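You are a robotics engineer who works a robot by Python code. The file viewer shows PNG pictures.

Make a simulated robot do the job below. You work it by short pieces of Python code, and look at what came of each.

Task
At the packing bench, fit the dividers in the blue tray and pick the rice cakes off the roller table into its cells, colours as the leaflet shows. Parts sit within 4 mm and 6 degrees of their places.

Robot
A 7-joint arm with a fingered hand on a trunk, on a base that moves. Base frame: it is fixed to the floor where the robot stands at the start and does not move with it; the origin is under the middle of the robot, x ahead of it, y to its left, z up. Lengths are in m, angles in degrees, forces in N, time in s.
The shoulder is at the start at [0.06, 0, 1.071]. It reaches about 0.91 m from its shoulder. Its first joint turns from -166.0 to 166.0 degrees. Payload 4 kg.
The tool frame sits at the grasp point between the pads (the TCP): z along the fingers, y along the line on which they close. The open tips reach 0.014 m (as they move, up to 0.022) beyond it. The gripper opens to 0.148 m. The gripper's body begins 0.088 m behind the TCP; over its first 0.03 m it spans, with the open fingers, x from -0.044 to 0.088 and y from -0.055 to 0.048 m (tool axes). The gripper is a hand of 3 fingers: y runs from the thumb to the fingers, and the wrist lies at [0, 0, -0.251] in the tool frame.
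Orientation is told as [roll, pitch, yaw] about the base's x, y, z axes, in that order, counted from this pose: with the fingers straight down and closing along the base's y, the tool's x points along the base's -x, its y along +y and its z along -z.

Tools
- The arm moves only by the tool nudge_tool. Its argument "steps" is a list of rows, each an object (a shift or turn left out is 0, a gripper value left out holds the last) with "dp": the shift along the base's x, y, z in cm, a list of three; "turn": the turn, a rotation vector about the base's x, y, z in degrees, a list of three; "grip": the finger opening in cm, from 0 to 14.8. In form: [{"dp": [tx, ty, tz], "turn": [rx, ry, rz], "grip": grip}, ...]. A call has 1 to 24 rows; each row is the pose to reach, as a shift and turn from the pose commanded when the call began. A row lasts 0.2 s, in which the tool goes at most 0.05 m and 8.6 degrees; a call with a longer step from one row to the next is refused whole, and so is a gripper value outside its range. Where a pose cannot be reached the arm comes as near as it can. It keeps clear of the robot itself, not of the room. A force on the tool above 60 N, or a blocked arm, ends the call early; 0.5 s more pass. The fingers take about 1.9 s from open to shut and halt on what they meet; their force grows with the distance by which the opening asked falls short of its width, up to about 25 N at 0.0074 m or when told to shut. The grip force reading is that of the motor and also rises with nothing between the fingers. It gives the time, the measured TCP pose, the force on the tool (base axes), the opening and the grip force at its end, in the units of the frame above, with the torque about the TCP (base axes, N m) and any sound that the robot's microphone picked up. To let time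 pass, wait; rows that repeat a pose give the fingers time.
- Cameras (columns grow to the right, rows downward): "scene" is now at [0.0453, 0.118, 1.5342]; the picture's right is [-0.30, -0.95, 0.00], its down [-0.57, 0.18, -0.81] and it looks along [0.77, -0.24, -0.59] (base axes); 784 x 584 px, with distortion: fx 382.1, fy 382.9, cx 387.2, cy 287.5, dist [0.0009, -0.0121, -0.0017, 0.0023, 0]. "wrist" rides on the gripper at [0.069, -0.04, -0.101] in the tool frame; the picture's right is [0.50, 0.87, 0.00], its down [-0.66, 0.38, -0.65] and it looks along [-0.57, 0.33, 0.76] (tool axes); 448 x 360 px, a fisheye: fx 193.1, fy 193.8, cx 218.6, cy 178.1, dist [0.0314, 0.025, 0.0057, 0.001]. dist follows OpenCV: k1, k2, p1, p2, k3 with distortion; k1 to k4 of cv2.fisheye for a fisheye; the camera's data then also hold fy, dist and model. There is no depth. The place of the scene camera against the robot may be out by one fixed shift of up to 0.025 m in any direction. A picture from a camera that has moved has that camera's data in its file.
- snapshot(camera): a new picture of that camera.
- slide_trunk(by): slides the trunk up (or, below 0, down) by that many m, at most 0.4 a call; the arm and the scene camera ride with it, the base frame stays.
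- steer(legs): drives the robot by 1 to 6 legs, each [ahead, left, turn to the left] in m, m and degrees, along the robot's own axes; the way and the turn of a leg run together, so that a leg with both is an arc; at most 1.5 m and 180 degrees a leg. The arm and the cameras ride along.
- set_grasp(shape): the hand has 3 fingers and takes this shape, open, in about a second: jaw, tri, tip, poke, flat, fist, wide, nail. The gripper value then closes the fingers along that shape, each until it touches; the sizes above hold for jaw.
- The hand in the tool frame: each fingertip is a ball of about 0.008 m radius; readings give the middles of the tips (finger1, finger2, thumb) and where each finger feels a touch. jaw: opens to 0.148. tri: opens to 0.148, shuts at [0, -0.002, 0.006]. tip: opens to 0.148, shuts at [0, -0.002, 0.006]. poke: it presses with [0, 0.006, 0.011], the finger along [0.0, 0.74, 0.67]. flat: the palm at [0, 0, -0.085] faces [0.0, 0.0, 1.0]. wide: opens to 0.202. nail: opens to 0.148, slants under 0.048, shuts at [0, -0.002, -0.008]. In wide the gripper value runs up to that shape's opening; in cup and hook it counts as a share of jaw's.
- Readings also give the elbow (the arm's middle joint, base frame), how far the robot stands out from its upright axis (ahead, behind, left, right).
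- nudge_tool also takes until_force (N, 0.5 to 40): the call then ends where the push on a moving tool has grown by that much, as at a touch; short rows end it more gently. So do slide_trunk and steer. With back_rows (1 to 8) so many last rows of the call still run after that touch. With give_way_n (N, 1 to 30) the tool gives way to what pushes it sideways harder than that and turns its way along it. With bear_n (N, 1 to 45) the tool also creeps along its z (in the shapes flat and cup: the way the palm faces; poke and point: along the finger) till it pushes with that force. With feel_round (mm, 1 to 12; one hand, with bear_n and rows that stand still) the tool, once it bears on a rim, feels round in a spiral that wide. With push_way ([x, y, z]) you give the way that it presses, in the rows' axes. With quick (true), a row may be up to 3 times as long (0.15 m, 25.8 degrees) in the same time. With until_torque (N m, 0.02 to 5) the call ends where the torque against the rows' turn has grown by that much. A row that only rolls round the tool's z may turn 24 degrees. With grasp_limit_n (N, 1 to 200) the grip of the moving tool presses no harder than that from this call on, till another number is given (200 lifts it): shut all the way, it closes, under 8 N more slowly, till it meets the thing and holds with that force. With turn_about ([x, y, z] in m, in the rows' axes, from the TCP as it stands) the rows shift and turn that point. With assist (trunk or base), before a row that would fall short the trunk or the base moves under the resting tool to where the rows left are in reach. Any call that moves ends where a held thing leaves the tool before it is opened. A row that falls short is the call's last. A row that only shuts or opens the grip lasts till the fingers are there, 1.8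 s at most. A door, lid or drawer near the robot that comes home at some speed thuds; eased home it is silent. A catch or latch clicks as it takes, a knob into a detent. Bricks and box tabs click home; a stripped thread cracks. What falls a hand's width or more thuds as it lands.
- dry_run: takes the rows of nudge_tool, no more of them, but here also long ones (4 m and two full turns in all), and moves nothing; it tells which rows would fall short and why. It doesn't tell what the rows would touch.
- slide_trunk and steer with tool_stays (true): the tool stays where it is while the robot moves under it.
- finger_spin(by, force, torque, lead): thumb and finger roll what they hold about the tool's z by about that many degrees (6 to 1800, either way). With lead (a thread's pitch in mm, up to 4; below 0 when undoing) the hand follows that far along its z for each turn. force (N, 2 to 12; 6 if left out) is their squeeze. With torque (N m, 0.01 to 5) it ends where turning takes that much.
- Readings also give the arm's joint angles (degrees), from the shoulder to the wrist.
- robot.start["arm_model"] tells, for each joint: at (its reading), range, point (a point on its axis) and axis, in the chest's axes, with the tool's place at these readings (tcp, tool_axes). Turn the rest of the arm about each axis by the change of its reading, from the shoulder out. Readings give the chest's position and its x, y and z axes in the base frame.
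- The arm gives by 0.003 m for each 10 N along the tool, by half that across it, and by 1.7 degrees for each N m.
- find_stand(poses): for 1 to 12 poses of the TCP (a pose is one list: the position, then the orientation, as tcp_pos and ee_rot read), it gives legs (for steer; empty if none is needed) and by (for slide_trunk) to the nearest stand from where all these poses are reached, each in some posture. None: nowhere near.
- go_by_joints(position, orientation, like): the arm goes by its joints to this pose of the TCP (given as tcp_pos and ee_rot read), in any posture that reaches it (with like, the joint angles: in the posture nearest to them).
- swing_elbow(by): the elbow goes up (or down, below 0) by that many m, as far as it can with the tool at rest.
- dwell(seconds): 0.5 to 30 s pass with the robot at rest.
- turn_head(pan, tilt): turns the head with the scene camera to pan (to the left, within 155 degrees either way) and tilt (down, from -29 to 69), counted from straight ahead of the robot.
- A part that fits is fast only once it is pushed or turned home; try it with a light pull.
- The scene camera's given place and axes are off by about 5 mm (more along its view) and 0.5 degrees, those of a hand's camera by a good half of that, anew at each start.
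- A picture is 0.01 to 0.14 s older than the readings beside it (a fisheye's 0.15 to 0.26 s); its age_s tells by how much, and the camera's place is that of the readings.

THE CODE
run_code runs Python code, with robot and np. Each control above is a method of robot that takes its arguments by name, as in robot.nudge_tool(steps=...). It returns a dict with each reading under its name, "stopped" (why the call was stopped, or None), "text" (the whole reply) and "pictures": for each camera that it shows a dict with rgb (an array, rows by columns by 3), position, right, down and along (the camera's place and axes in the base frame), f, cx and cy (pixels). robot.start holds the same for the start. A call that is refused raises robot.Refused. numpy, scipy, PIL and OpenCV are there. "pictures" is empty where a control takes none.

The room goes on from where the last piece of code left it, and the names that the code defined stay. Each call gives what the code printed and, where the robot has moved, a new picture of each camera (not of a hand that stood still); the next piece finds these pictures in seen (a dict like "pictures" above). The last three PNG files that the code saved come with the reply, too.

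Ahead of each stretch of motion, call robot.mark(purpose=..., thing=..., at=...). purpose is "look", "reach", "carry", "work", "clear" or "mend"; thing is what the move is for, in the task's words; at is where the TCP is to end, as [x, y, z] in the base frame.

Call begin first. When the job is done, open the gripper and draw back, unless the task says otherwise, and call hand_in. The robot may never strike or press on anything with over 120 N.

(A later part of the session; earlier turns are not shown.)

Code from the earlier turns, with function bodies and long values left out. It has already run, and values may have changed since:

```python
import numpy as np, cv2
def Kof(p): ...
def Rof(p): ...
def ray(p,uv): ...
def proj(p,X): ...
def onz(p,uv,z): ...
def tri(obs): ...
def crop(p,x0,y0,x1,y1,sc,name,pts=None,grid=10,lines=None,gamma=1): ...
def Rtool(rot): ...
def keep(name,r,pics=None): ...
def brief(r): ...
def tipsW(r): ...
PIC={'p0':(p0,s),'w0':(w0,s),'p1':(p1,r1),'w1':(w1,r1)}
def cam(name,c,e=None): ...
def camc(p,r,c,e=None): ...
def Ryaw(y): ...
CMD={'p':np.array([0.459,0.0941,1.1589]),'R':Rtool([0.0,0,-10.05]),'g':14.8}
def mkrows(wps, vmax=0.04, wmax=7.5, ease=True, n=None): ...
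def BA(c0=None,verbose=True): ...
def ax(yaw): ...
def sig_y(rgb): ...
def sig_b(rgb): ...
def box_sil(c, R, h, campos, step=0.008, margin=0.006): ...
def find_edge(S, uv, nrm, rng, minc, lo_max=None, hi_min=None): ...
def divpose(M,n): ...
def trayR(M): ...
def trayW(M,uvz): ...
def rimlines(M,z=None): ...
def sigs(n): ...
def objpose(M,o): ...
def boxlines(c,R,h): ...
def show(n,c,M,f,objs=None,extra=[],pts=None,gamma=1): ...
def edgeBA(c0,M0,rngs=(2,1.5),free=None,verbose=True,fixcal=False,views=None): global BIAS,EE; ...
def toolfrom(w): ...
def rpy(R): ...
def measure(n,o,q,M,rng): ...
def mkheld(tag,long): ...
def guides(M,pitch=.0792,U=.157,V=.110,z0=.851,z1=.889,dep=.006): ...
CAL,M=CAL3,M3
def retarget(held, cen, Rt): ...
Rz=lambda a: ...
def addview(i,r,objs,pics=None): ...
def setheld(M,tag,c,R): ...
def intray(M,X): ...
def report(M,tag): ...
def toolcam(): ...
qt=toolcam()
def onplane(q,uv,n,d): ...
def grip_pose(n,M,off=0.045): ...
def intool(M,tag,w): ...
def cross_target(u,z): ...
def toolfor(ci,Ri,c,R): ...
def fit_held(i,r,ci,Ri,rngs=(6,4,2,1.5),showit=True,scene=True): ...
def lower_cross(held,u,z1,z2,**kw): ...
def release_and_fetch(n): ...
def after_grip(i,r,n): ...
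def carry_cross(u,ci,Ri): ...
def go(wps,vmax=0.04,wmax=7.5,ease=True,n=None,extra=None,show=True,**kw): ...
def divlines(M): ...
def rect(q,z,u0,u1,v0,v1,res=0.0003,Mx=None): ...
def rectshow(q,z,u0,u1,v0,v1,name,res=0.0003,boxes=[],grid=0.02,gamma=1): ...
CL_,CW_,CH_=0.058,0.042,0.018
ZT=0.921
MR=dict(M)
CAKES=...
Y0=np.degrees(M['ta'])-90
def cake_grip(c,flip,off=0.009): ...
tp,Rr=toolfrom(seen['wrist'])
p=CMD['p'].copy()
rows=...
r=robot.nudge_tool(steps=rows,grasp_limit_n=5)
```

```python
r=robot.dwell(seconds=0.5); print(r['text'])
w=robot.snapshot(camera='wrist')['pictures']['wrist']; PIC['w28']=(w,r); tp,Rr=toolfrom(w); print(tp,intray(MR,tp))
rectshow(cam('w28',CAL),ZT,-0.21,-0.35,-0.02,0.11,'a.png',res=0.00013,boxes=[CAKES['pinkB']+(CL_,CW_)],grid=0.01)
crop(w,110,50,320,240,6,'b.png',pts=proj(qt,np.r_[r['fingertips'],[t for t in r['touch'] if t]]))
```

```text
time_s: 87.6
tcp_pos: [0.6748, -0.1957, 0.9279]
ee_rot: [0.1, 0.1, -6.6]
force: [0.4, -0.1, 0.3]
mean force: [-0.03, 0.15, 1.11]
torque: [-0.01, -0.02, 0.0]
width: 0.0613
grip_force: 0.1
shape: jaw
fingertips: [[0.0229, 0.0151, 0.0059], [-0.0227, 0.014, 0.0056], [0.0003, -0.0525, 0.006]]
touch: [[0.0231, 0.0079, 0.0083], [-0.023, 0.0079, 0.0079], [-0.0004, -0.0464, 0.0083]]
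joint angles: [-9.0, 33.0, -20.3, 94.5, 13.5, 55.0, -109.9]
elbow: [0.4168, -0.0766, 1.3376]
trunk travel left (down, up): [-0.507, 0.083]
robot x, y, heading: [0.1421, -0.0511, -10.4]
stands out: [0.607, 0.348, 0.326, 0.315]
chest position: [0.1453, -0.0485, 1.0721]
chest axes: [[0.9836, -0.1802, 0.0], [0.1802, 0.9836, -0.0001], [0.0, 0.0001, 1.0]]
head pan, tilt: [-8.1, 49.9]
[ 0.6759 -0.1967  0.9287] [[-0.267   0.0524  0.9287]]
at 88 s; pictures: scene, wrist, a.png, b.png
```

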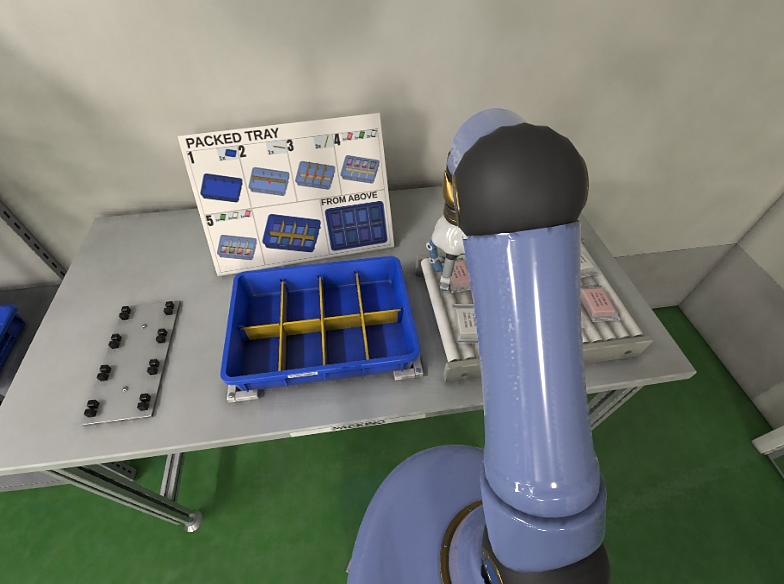

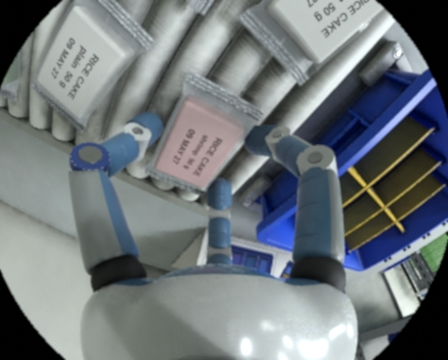

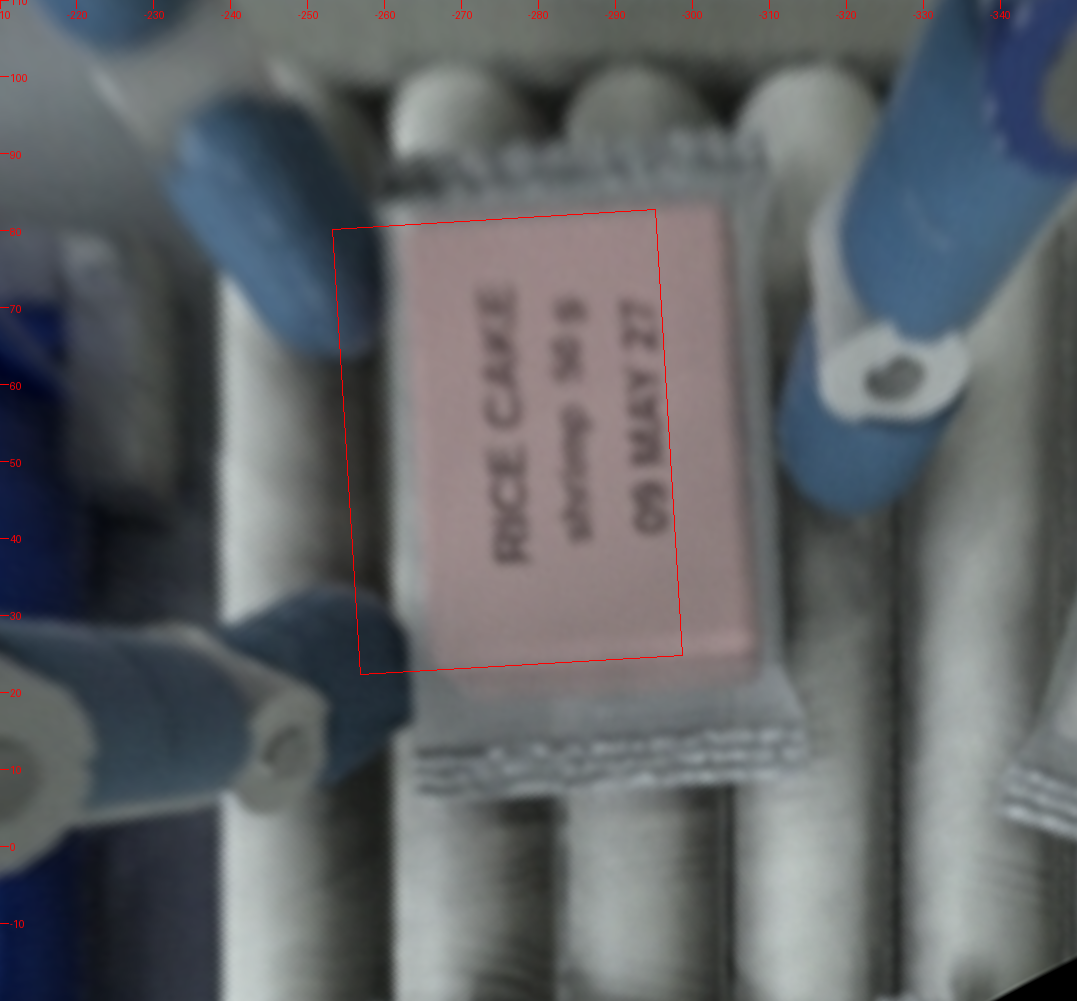

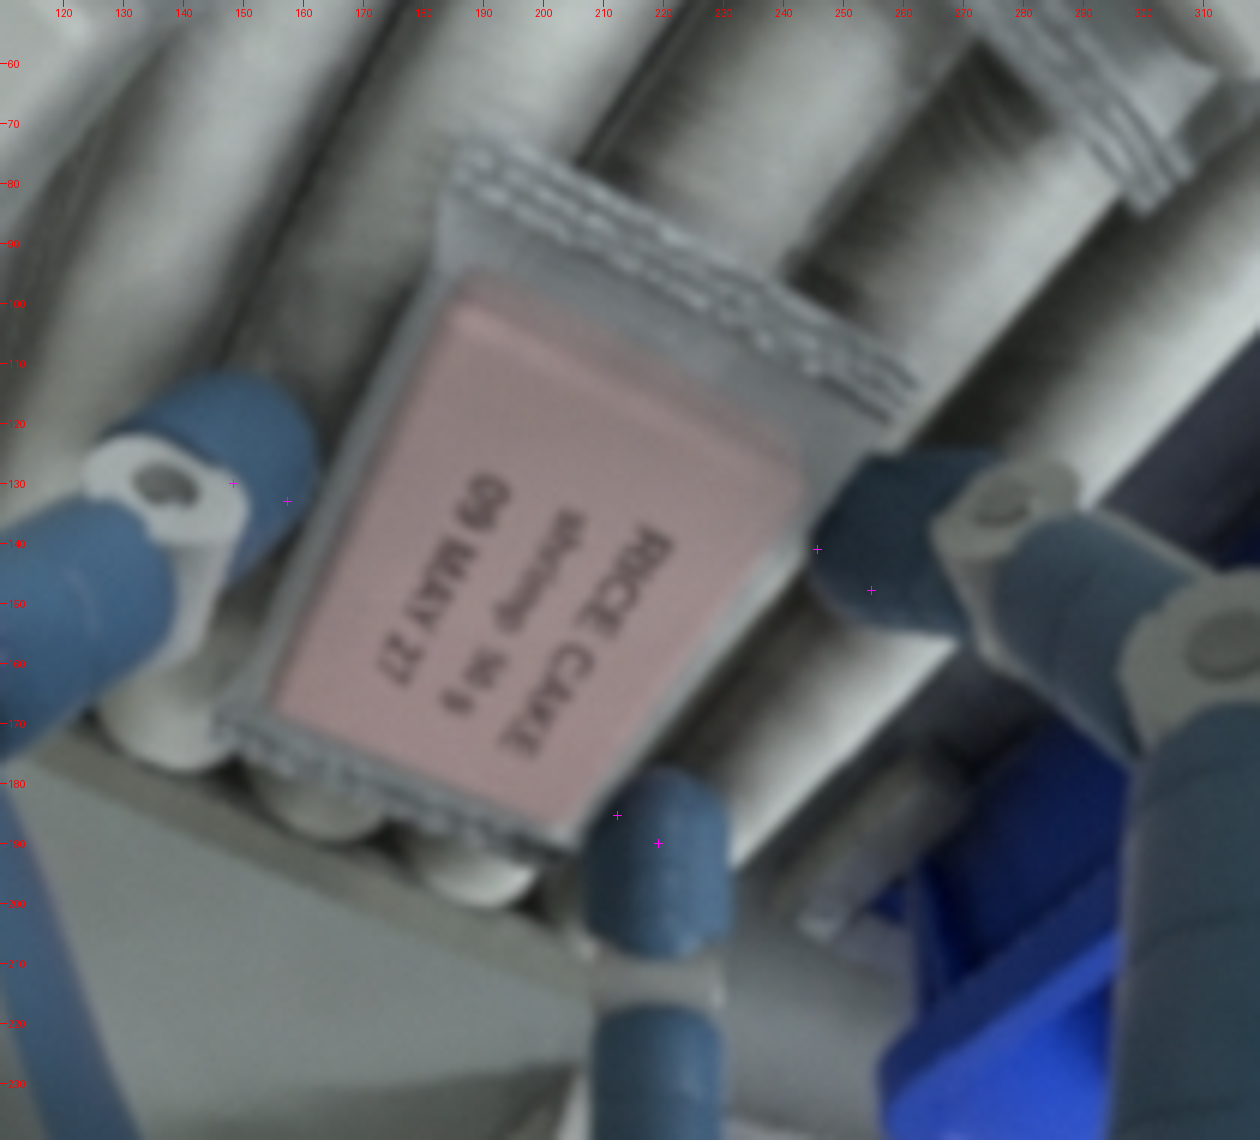

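```python
def st(r): print(r['time_s'],'w',r['width'],'F',r['grip_force'],'force',r.get('mean force',r['force']),'tips',r['fingertips'],'touch',r.get('touch'))
for i in range(3):
    r=robot.dwell(seconds=0.5); st(r)
    if r['grip_force']>3: break
```

```text
88.1 w 0.0581 F 0.1 force [-0.02, 0.42, 1.03] tips [[0.0175, 0.0125, 0.0069], [-0.0181, 0.0121, 0.0056], [0.0001, -0.0554, 0.006]] touch [[0.0182, 0.005, 0.0081], [-0.0182, 0.0054, 0.0072], [0.0007, -0.0496, 0.0081]]
88.6 w 0.0533 F 0.1 force [0.13, 0.62, 1.34] tips [[0.014, 0.01, 0.0067], [-0.0134, 0.0086, 0.0067], [-0.0001, -0.0571, 0.0053]] touch [[0.0139, 0.003, 0.008], [-0.0145, 0.0027, 0.0083], [-0.0001, -0.0513, 0.0086]]
89.1 w 0.0508 F 3.4 force [-0.26, 0.79, 1.99] tips [[0.0076, 0.0068, 0.0069], [-0.0117, 0.0072, 0.0057], [-0.0001, -0.0586, 0.0048]] touch [[0.0087, 0.0012, 0.0084], None, [-0.0006, -0.0531, 0.0075]]
at 89 s; pictures: scene, wrist
```

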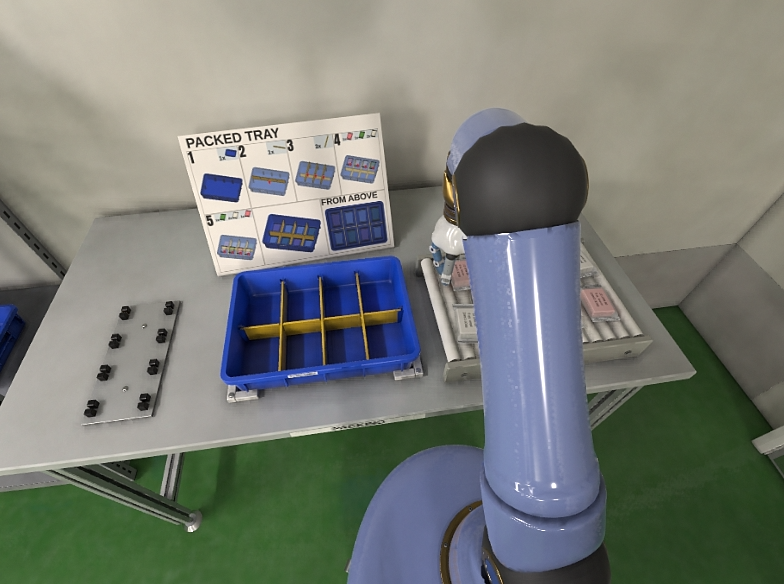

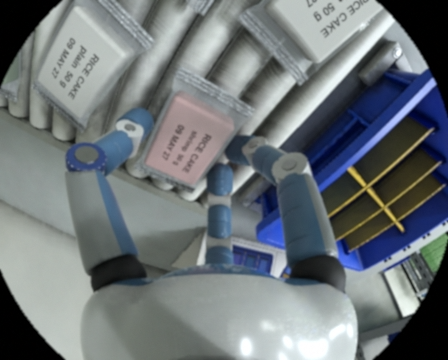

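```python
robot.mark(purpose='carry',thing='pink rice cake',at=[0.675,-0.197,0.936])
CMD['g']=0
r=robot.nudge_tool(steps=[{'dp':[0,0,0]},{'dp':[0,0,0.3]},{'dp':[0,0,0.8]},{'dp':[0,0,0.8]},{'dp':[0,0,0.8]}]); CMD['p']=CMD['p']+[0,0,0.008]; st(r)
w=robot.snapshot(camera='wrist')['pictures']['wrist']; PIC['w29']=(w,r); tp,Rr=toolfrom(w); print(tp,intray(MR,tp))
rectshow(cam('w29',CAL),ZT+0.007,-0.22,-0.36,-0.02,0.11,'a.png',res=0.00013,boxes=[(-.293,.0535,3.5,CL_,CW_)],grid=0.01)
crop(w,110,50,320,240,6,'b.png',pts=proj(qt,np.r_[r['fingertips'],[t for t in r['touch'] if t]]))
```

```text
90.3 w 0.0507 F 5.0 force [0.15, -0.53, -0.24] tips [[0.0049, 0.0053, 0.0047], [-0.008, 0.0046, 0.0037], [0.0001, -0.0583, 0.006]] touch [[0.0039, 0.0021, 0.0079], [-0.0047, 0.002, 0.0055], [-0.0004, -0.0517, 0.0076]]
[ 0.6752 -0.196   0.9361] [[-0.2664  0.0516  0.9361]]
at 90 s; pictures: scene, wrist, a.png, b.png
```

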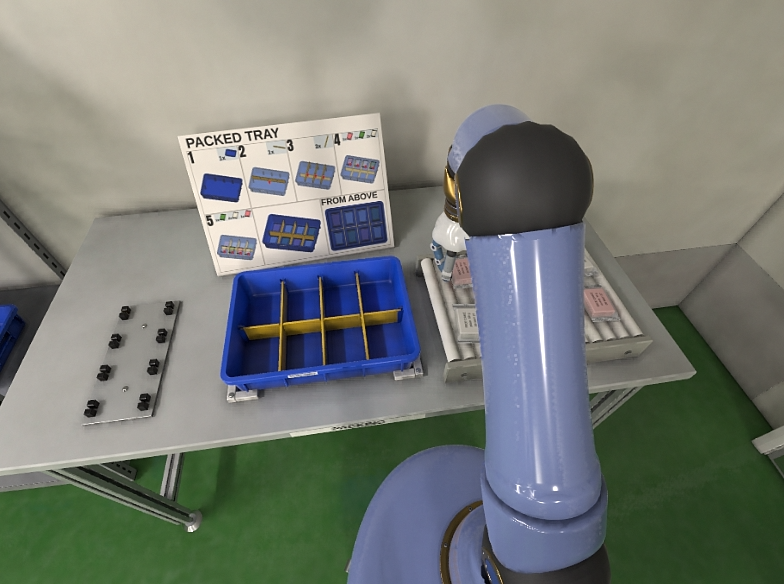

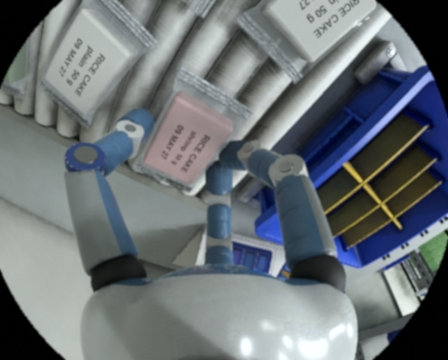

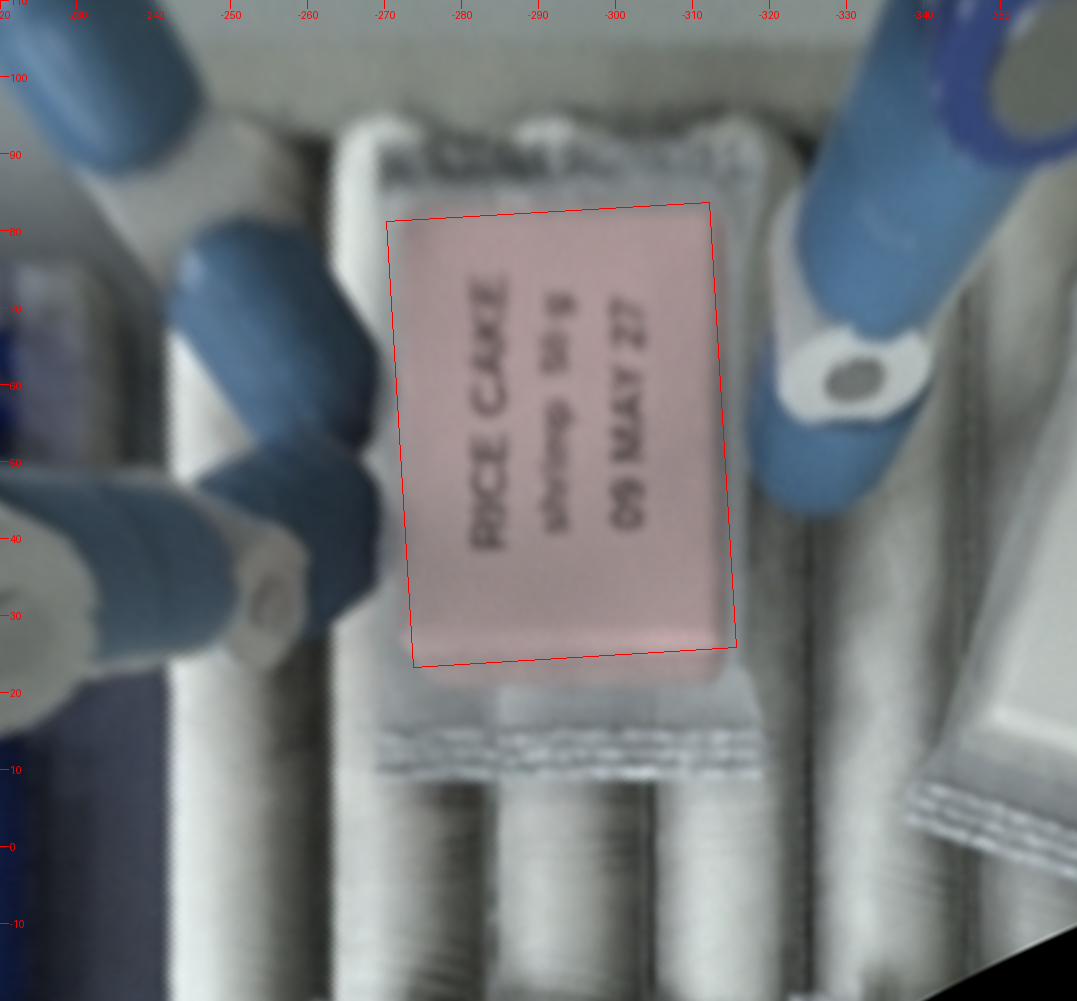

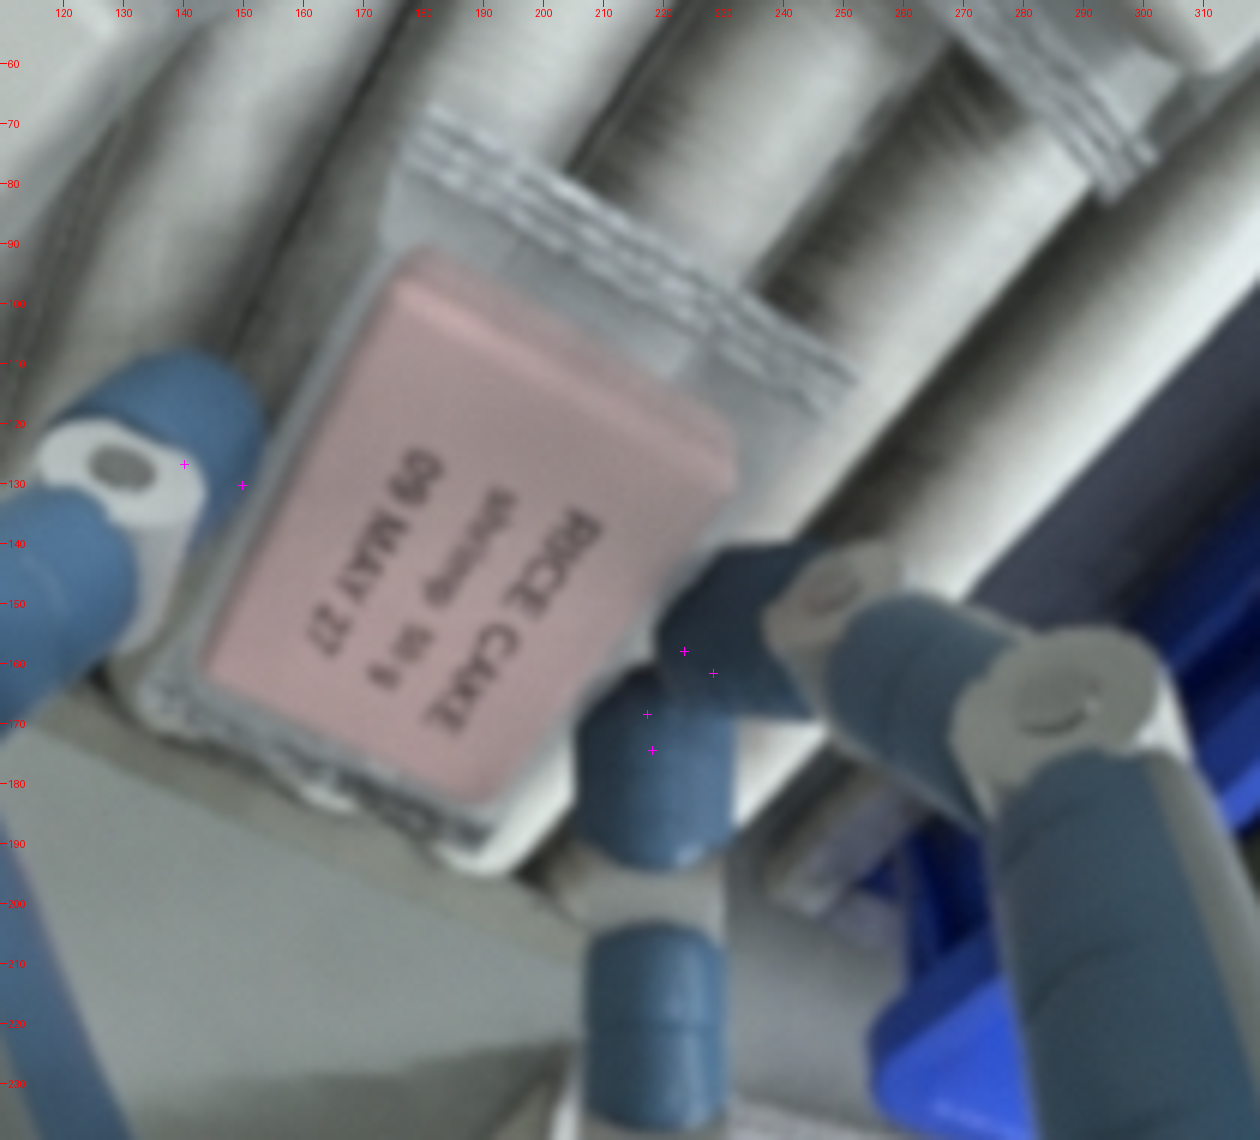

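```python
robot.mark(purpose='look',thing='pink rice cake',at=[0.675,-0.197,0.936])
r=robot.nudge_tool(steps=[{'grip':6.0}]); CMD['g']=6.0; st(r); print(r['text'])
```

```text
91.6 w 0.0748 F 0.1 force [0.2, -0.07, -0.19] tips [[0.0305, 0.0179, 0.0062], [-0.0321, 0.0182, 0.0053], [-0.0003, -0.0537, 0.0055]] touch None
time_s: 91.6
tcp_pos: [0.6758, -0.1956, 0.937]
ee_rot: [0.1, 0.1, -6.6]
force: [-0.8, 0.2, -0.1]
mean force: [0.2, -0.07, -0.19]
torque: [0.04, -0.01, 0.01]
width: 0.0748
grip_force: 0.1
shape: jaw
fingertips: [[0.0305, 0.0179, 0.0062], [-0.0321, 0.0182, 0.0053], [-0.0003, -0.0537, 0.0055]]
joint angles: [-9.1, 32.1, -20.4, 94.2, 13.1, 56.1, -109.6]
elbow: [0.4144, -0.0745, 1.338]
joints allow a turn about the tool's z of: [320.0, -120.0]
trunk travel left (down, up): [-0.507, 0.083]
robot x, y, heading: [0.1421, -0.0511, -10.4]
stands out: [0.613, 0.348, 0.326, 0.315]
chest position: [0.1453, -0.0486, 1.0721]
chest axes: [[0.9836, -0.1802, -0.0001], [0.1802, 0.9836, 0.0], [0.0001, 0.0, 1.0]]
head pan, tilt: [-8.1, 49.9]
at 92 s; pictures: scene, wrist
```

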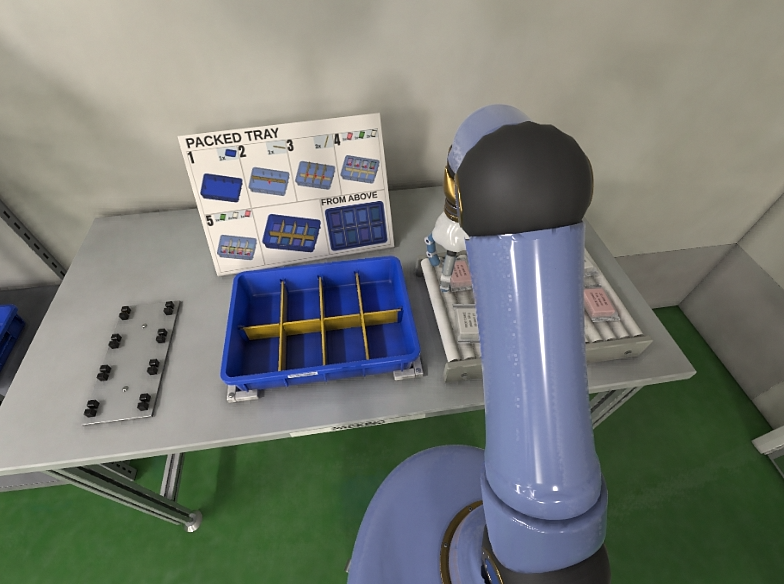

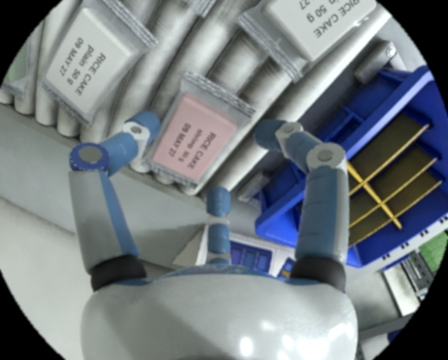

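```python
w=seen['wrist']; PIC['w30']=(w,r); tp,Rr=toolfrom(w); print(tp,intray(MR,tp))
rectshow(cam('w30',CAL),ZT,-0.22,-0.36,-0.02,0.11,'a.png',res=0.00013,boxes=[(-.2925,.0545,0.3,CL_,CW_)],grid=0.01)
```

```text
[ 0.6751 -0.196   0.9362] [[-0.2664  0.0515  0.9362]]
at 92 s; pictures: a.png
```

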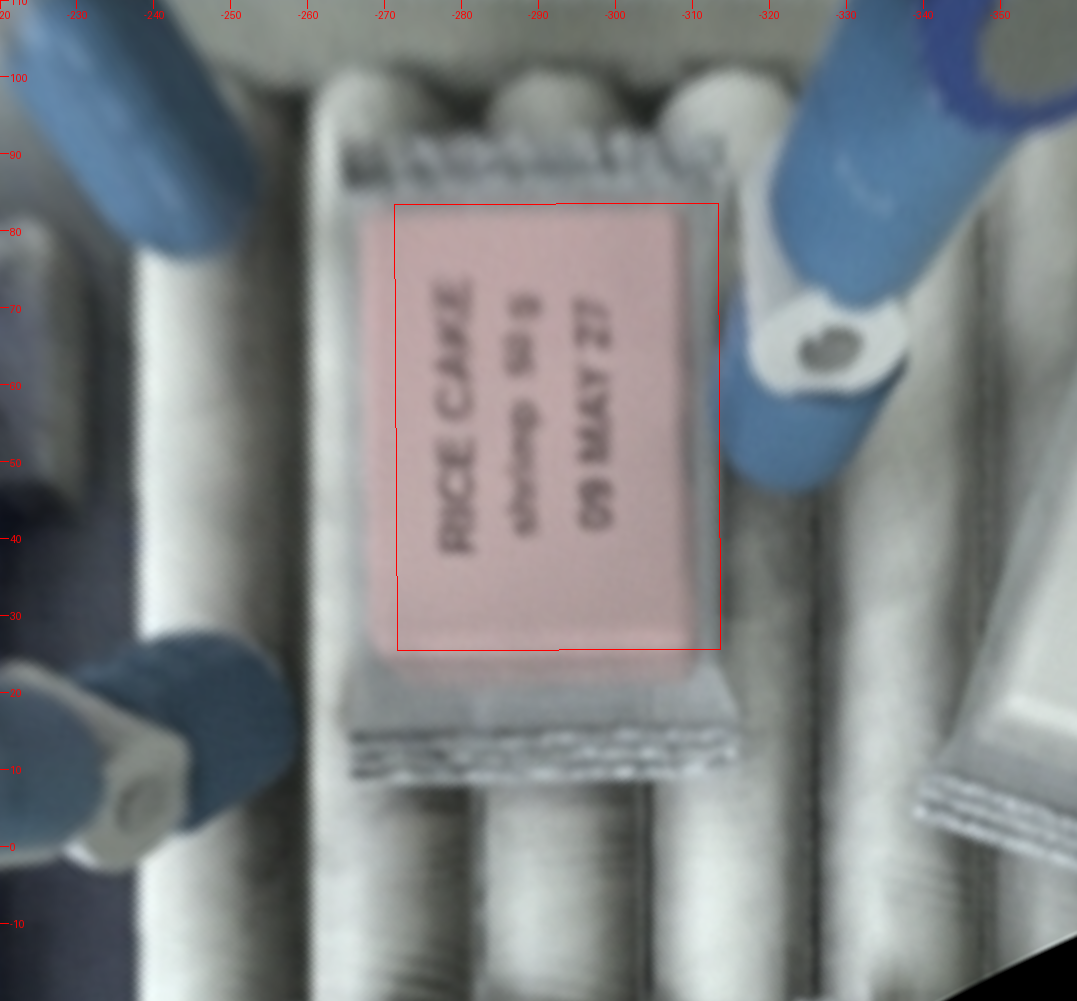

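```python
CAKES['pinkB']=(-.2885,.0538,1.3)
ZG=0.9275
def cake_grip(c,flip,off=0.0115):
    yaw=Y0+c[2]-(180 if flip else 0); ex,ey=ax(yaw)
    return trayW(MR,[c[0],c[1],0])[0]+off*ey,yaw
g,yaw=cake_grip(CAKES['whiteB4'],False); print(g,yaw)
robot.mark(purpose='reach',thing='white rice cake',at=[g[0],g[1],ZG])
c0=CMD['p'].copy(); CMD['g']=9.0
wps=[(c0+[0,-0.005,0.03],CMD['R'],9.0),([g[0],g[1]+0.03,0.97],yaw,9.0),([g[0],g[1],0.953],yaw,9.0)]
rows,p,R,gg=mkrows(wps)
for x in rows: x['grip']=9.0
print(robot.dry_run(steps=rows)['text'])
r=robot.nudge_tool(steps=rows+[rows[-1]]*2,grasp_limit_n=8); CMD.update(p=p,R=R); st(r); print(r['tcp_pos'],r['joint angles'],r['stopped'])
```

```text
[ 0.6272 -0.4599  0.    ] -3.719999999999999
every row is in reach
fingertips at the last pose, as now bent (base frame): [[0.596, -0.439, 0.948], [0.661, -0.443, 0.948], [0.623, -0.513, 0.948]]
95.1 w 0.0901 F 0.0 force [-0.1, -0.27, -0.09] tips [[0.0464, 0.0277, 0.0066], [-0.0463, 0.0266, 0.0064], [-0.0004, -0.0523, 0.0061]] touch None
[0.6276, -0.4588, 0.9537] [21.7, 47.3, -21.6, 64.3, 16.7, 71.6, -138.9] None
at 95 s; pictures: scene, wrist
```

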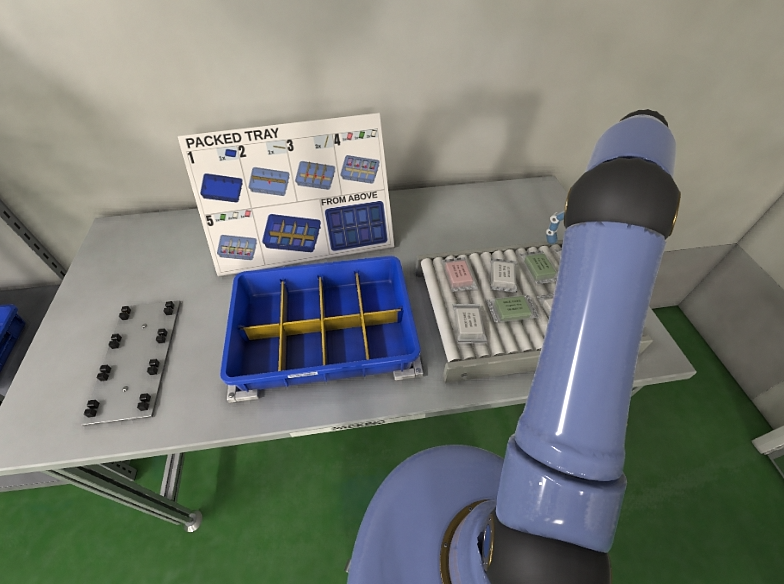

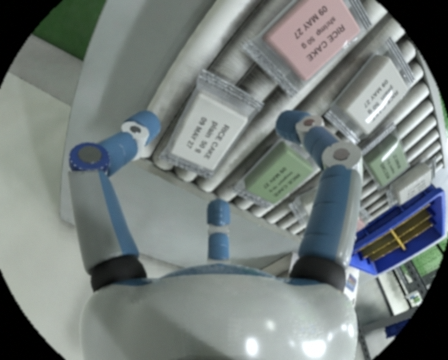

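```python
def look_cake(i,r,name,z=ZT,box=None):
    addview(i,r,[]); tp,Rr=toolfrom(seen['wrist']); print('tcp in roller frame',intray(MR,tp),rpy(Rr))
    c=box or CAKES[name]
    rectshow(cam('w%s'%i,CAL),z,c[0]+.09,c[0]-.09,c[1]-.075,c[1]+.065,'a.png',res=0.00015,boxes=[v+(CL_,CW_) for v in CAKES.values()],grid=0.01)
look_cake(31,r,'whiteB4')
```

```text
tcp in roller frame [[-0.5347  0.0518  0.9532]] [ 0.3698  0.0792 -3.6802]
at 95 s; pictures: a.png
```

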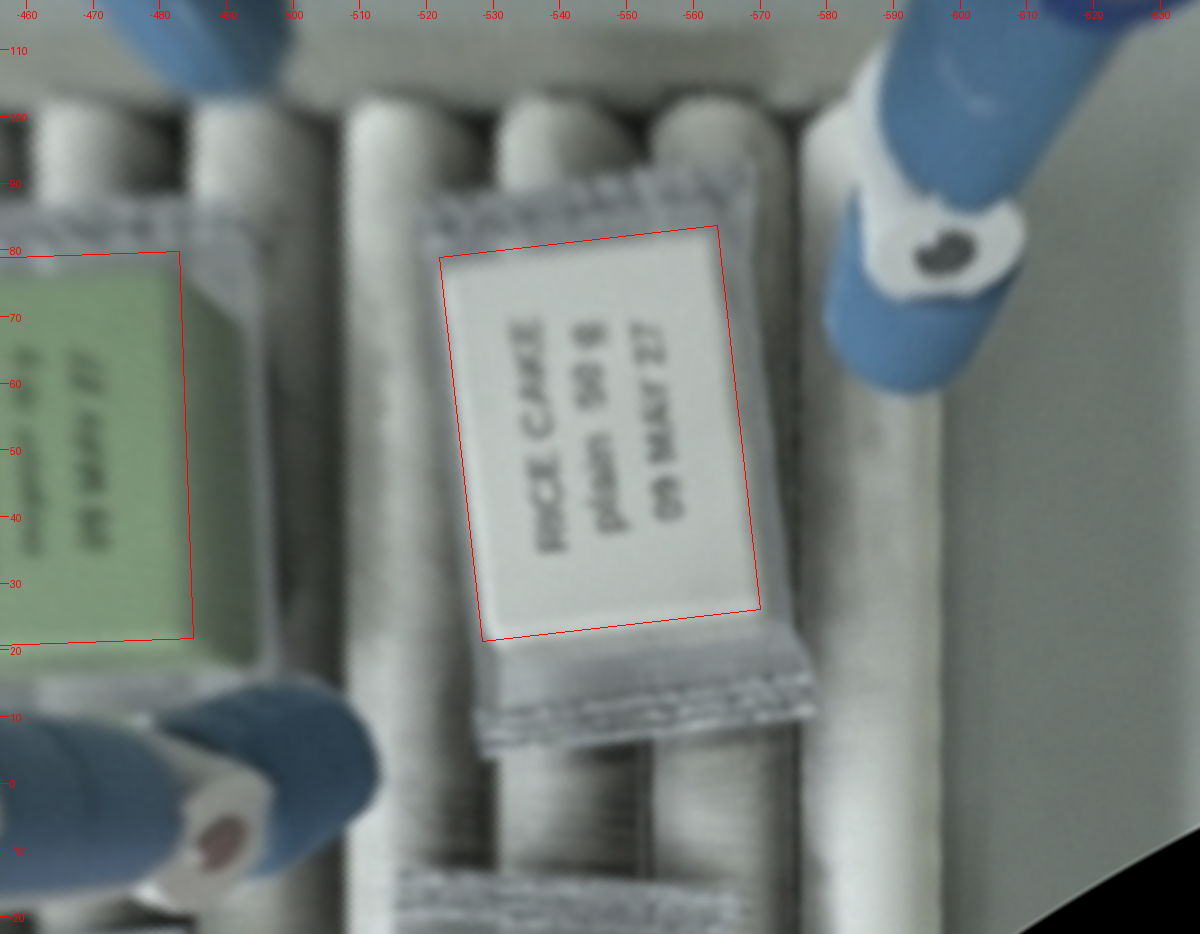

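```python
def grab():
    p=CMD['p'].copy(); p[2]=ZG
    r=go([(p,CMD['R'])],vmax=0.011,extra=[{},{'grip':0},{'grip':0},{'grip':0}],grasp_limit_n=8,show=False); st(r); print(r['tcp_pos'],r['stopped']); return r
r=grab()
```

```text
97.9 w 0.0668 F 0.0 force [0.2, 0.13, 0.27] tips [[0.0314, 0.0189, 0.0079], [-0.0313, 0.0187, 0.0061], [-0.0003, -0.0476, 0.0063]] touch [[0.0314, 0.0125, 0.0074], [-0.0323, 0.0107, 0.0085], [-0.0005, -0.0413, 0.0082]]
[0.6268, -0.4594, 0.9283] None
at 98 s; pictures: scene, wrist
```

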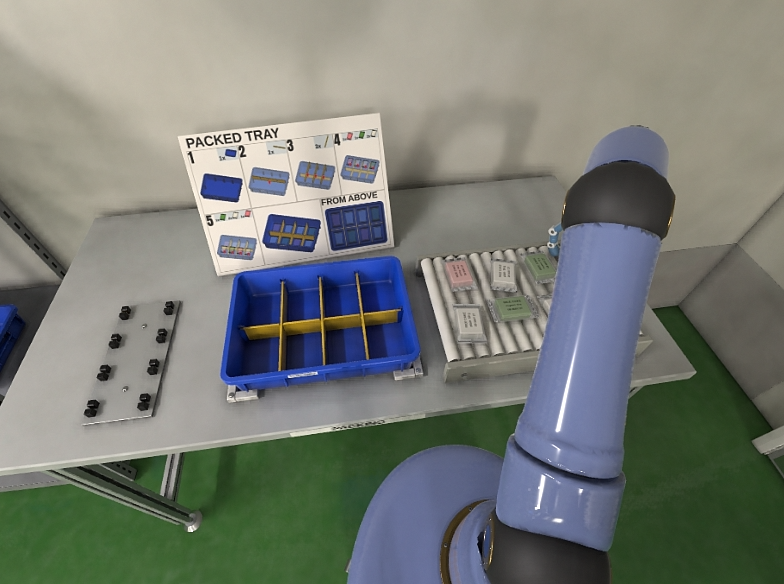

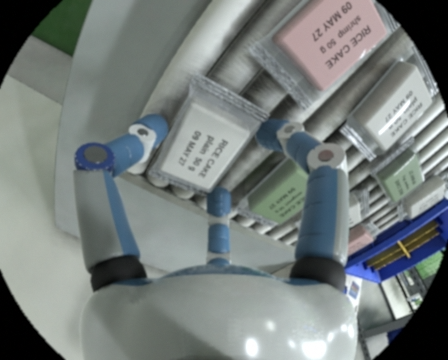

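```python
r=robot.dwell(seconds=2.0); st(r)
while r['grip_force']<6.5 and r['time_s']<104:
    r=robot.dwell(seconds=0.5); st(r)
```

```text
99.9 w 0.0592 F 0.0 force [-0.02, 0.48, 0.98] tips [[0.012, 0.01, 0.0073], [-0.0232, 0.0136, 0.0057], [-0.0003, -0.0584, 0.0046]] touch [[0.0131, 0.0041, 0.0079], None, [-0.001, -0.0521, 0.0078]]
100.4 w 0.0569 F 6.7 force [-0.53, 0.46, 1.55] tips [[0.0087, 0.0088, 0.009], [-0.0238, 0.0132, 0.0049], [0.0002, -0.0588, 0.0057]] touch [[0.0092, 0.003, 0.0084], None, [-0.001, -0.0547, 0.0078]]
at 100 s; pictures: scene, wrist
```

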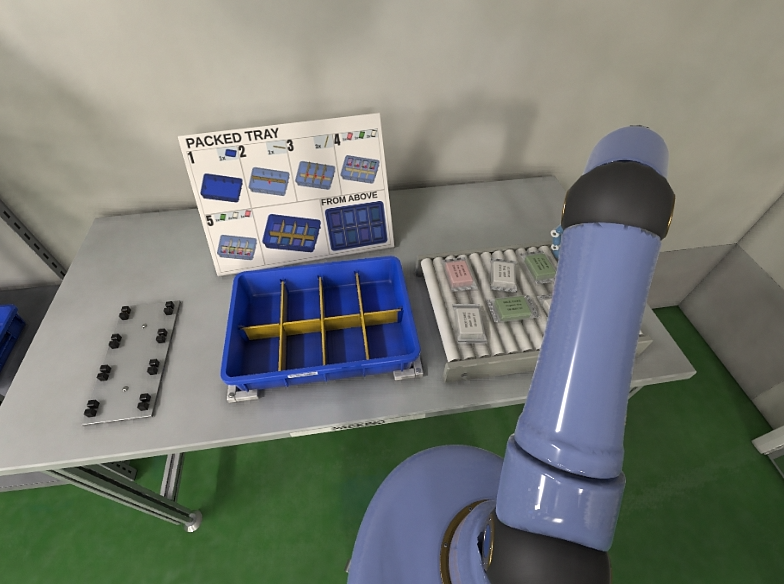

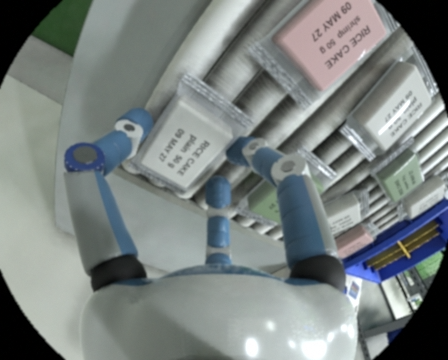

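```python
r=robot.dwell(seconds=0.5); st(r)
w=robot.snapshot(camera='wrist')['pictures']['wrist']; PIC['w32']=(w,r); tp,Rr=toolfrom(w); print(tp,intray(MR,tp))
rectshow(cam('w32',CAL),ZT,-0.49,-0.63,-0.02,0.11,'a.png',res=0.00013,boxes=[(-.561,.0535,0,CL_,CW_)],grid=0.01)
crop(w,110,50,320,240,6,'b.png',pts=proj(qt,np.r_[r['fingertips'],[t for t in r['touch'] if t]]))
```

```text
100.9 w 0.0564 F 7.5 force [0.21, 0.03, 1.35] tips [[0.0029, 0.0097, 0.0035], [-0.0133, 0.0073, 0.0024], [0.0003, -0.0574, 0.0062]] touch [[0.003, 0.0036, 0.0053], None, [-0.0004, -0.0523, 0.0081]]
[ 0.6279 -0.4608  0.9278] [[-0.5353  0.052   0.9278]]
at 101 s; pictures: scene, wrist, a.png, b.png
```

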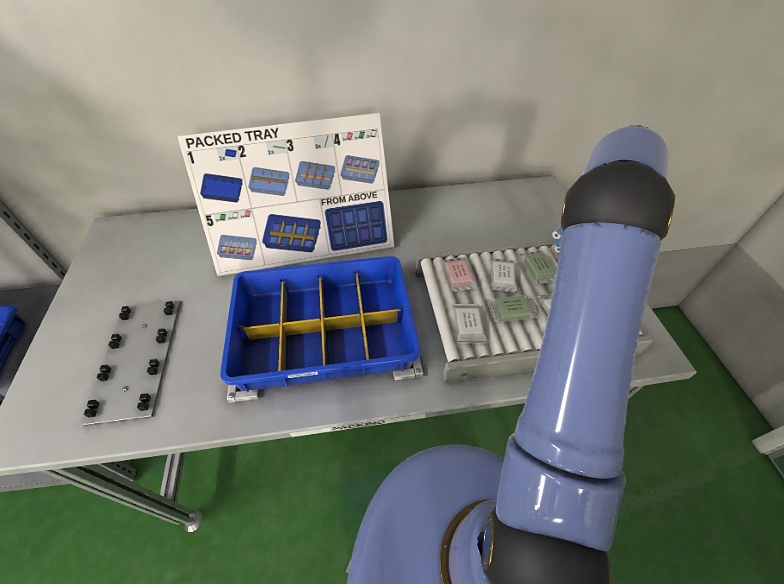

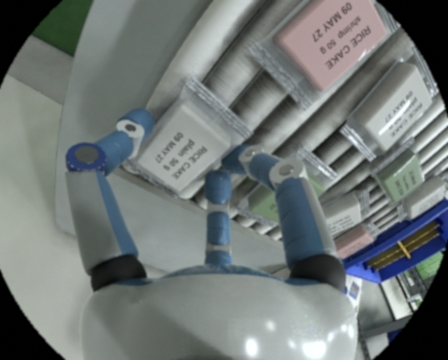

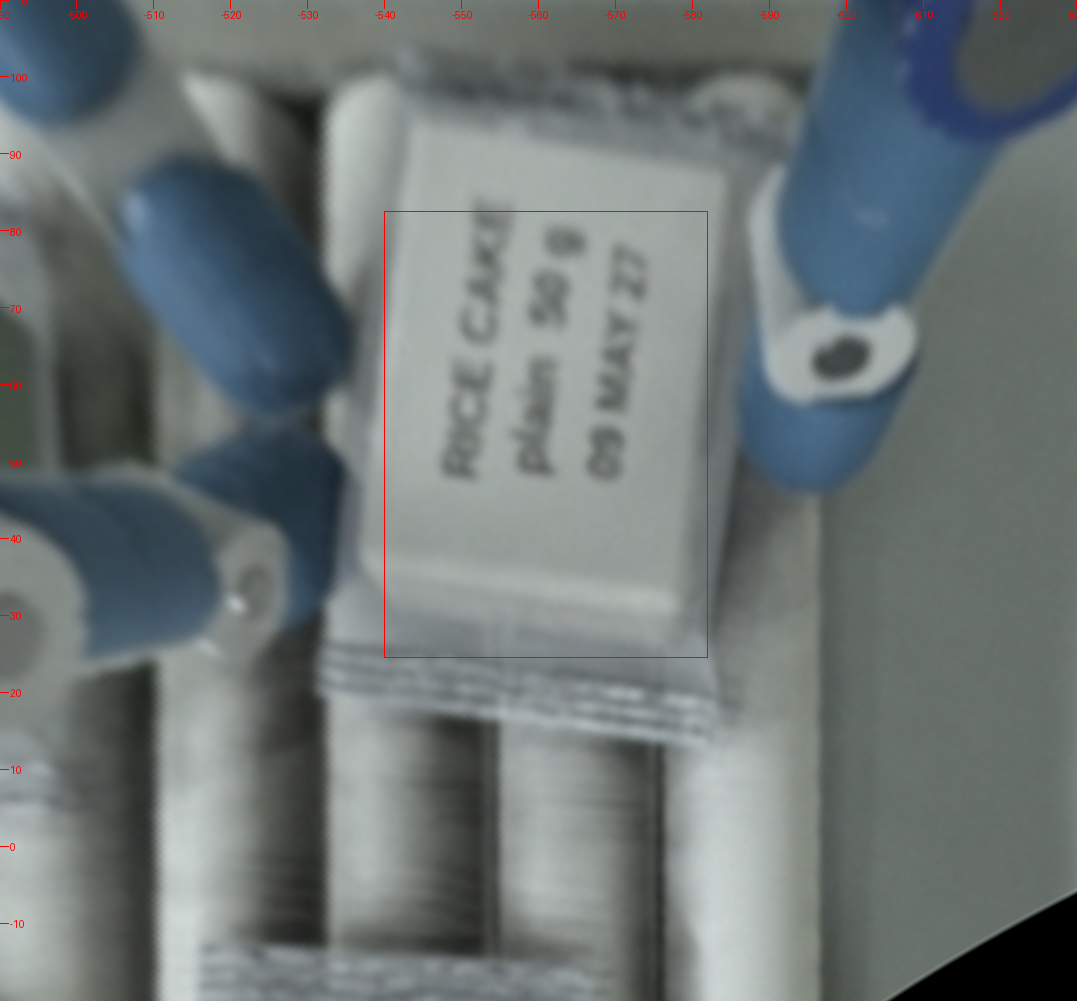

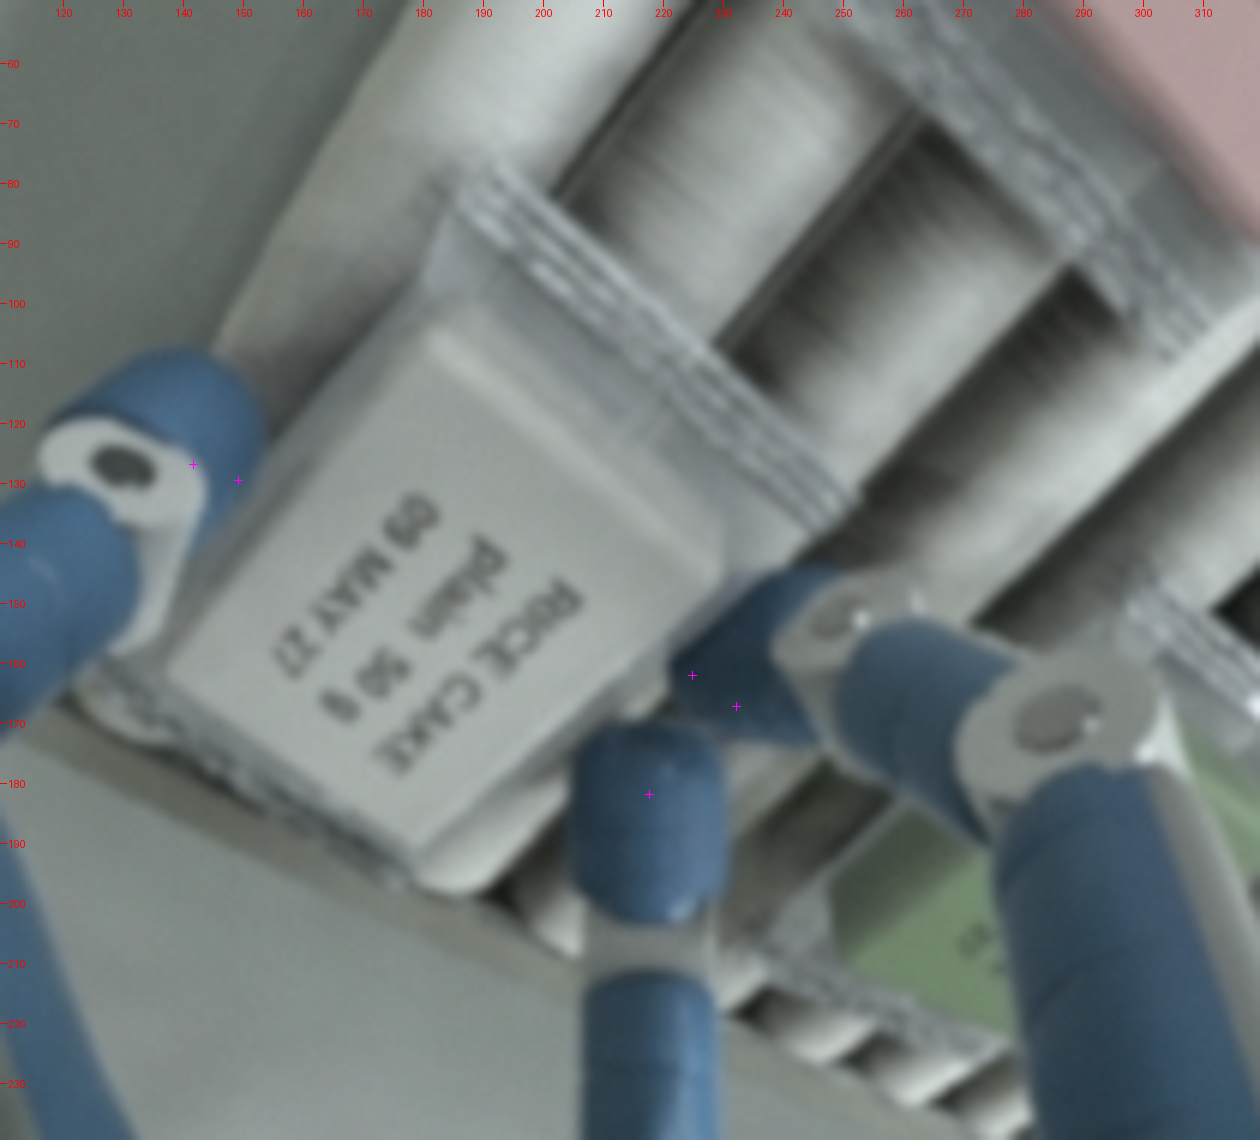

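```python
CAKES['whiteB4']=(-.560,.0618,-7.5)
g,yaw=cake_grip(CAKES['whiteB4'],False)
robot.mark(purpose='mend',thing='white rice cake',at=[g[0],g[1],ZG])
r=robot.nudge_tool(steps=[{'grip':10.3}]); CMD['g']=10.3; st(r)
r=go([([g[0],g[1],ZG],yaw,9.0)],vmax=0.01,wmax=5,extra=[{},{}],show=False); st(r)
```

```text
102.0 w 0.1 F 0.0 force [0.08, -0.21, 0.74] tips [[0.052, 0.0303, 0.0048], [-0.0513, 0.0307, 0.0062], [-0.0008, -0.0594, 0.006]] touch None
103.3 w 0.0901 F 0.1 force [-0.1, -0.08, 0.27] tips [[0.0451, 0.026, 0.0061], [-0.0446, 0.0263, 0.006], [-0.0001, -0.0524, 0.0058]] touch None
at 103 s; pictures: scene, wrist
```

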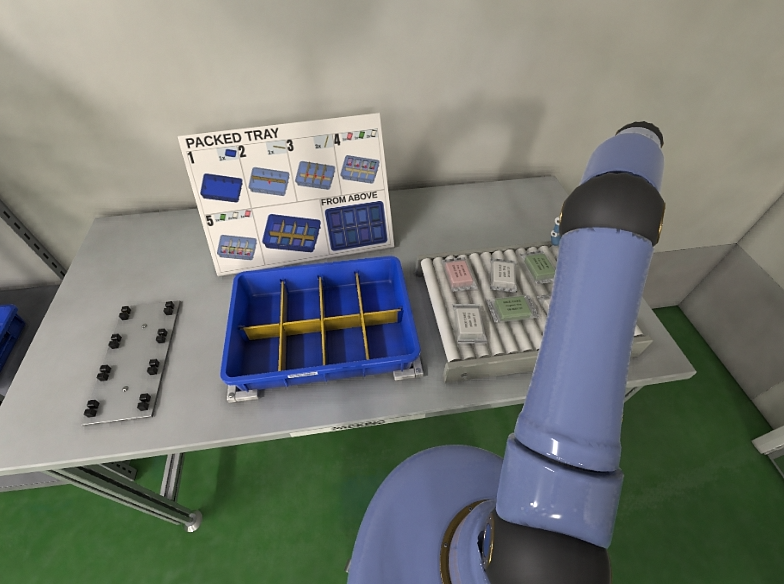

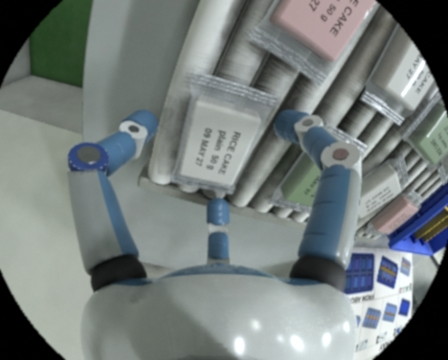

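```python
look_cake(33,r,'whiteB4')
```

```text
tcp in roller frame [[-0.5485  0.0631  0.9275]] [  0.3372   0.2482 -17.3887]
at 103 s; pictures: a.png
```

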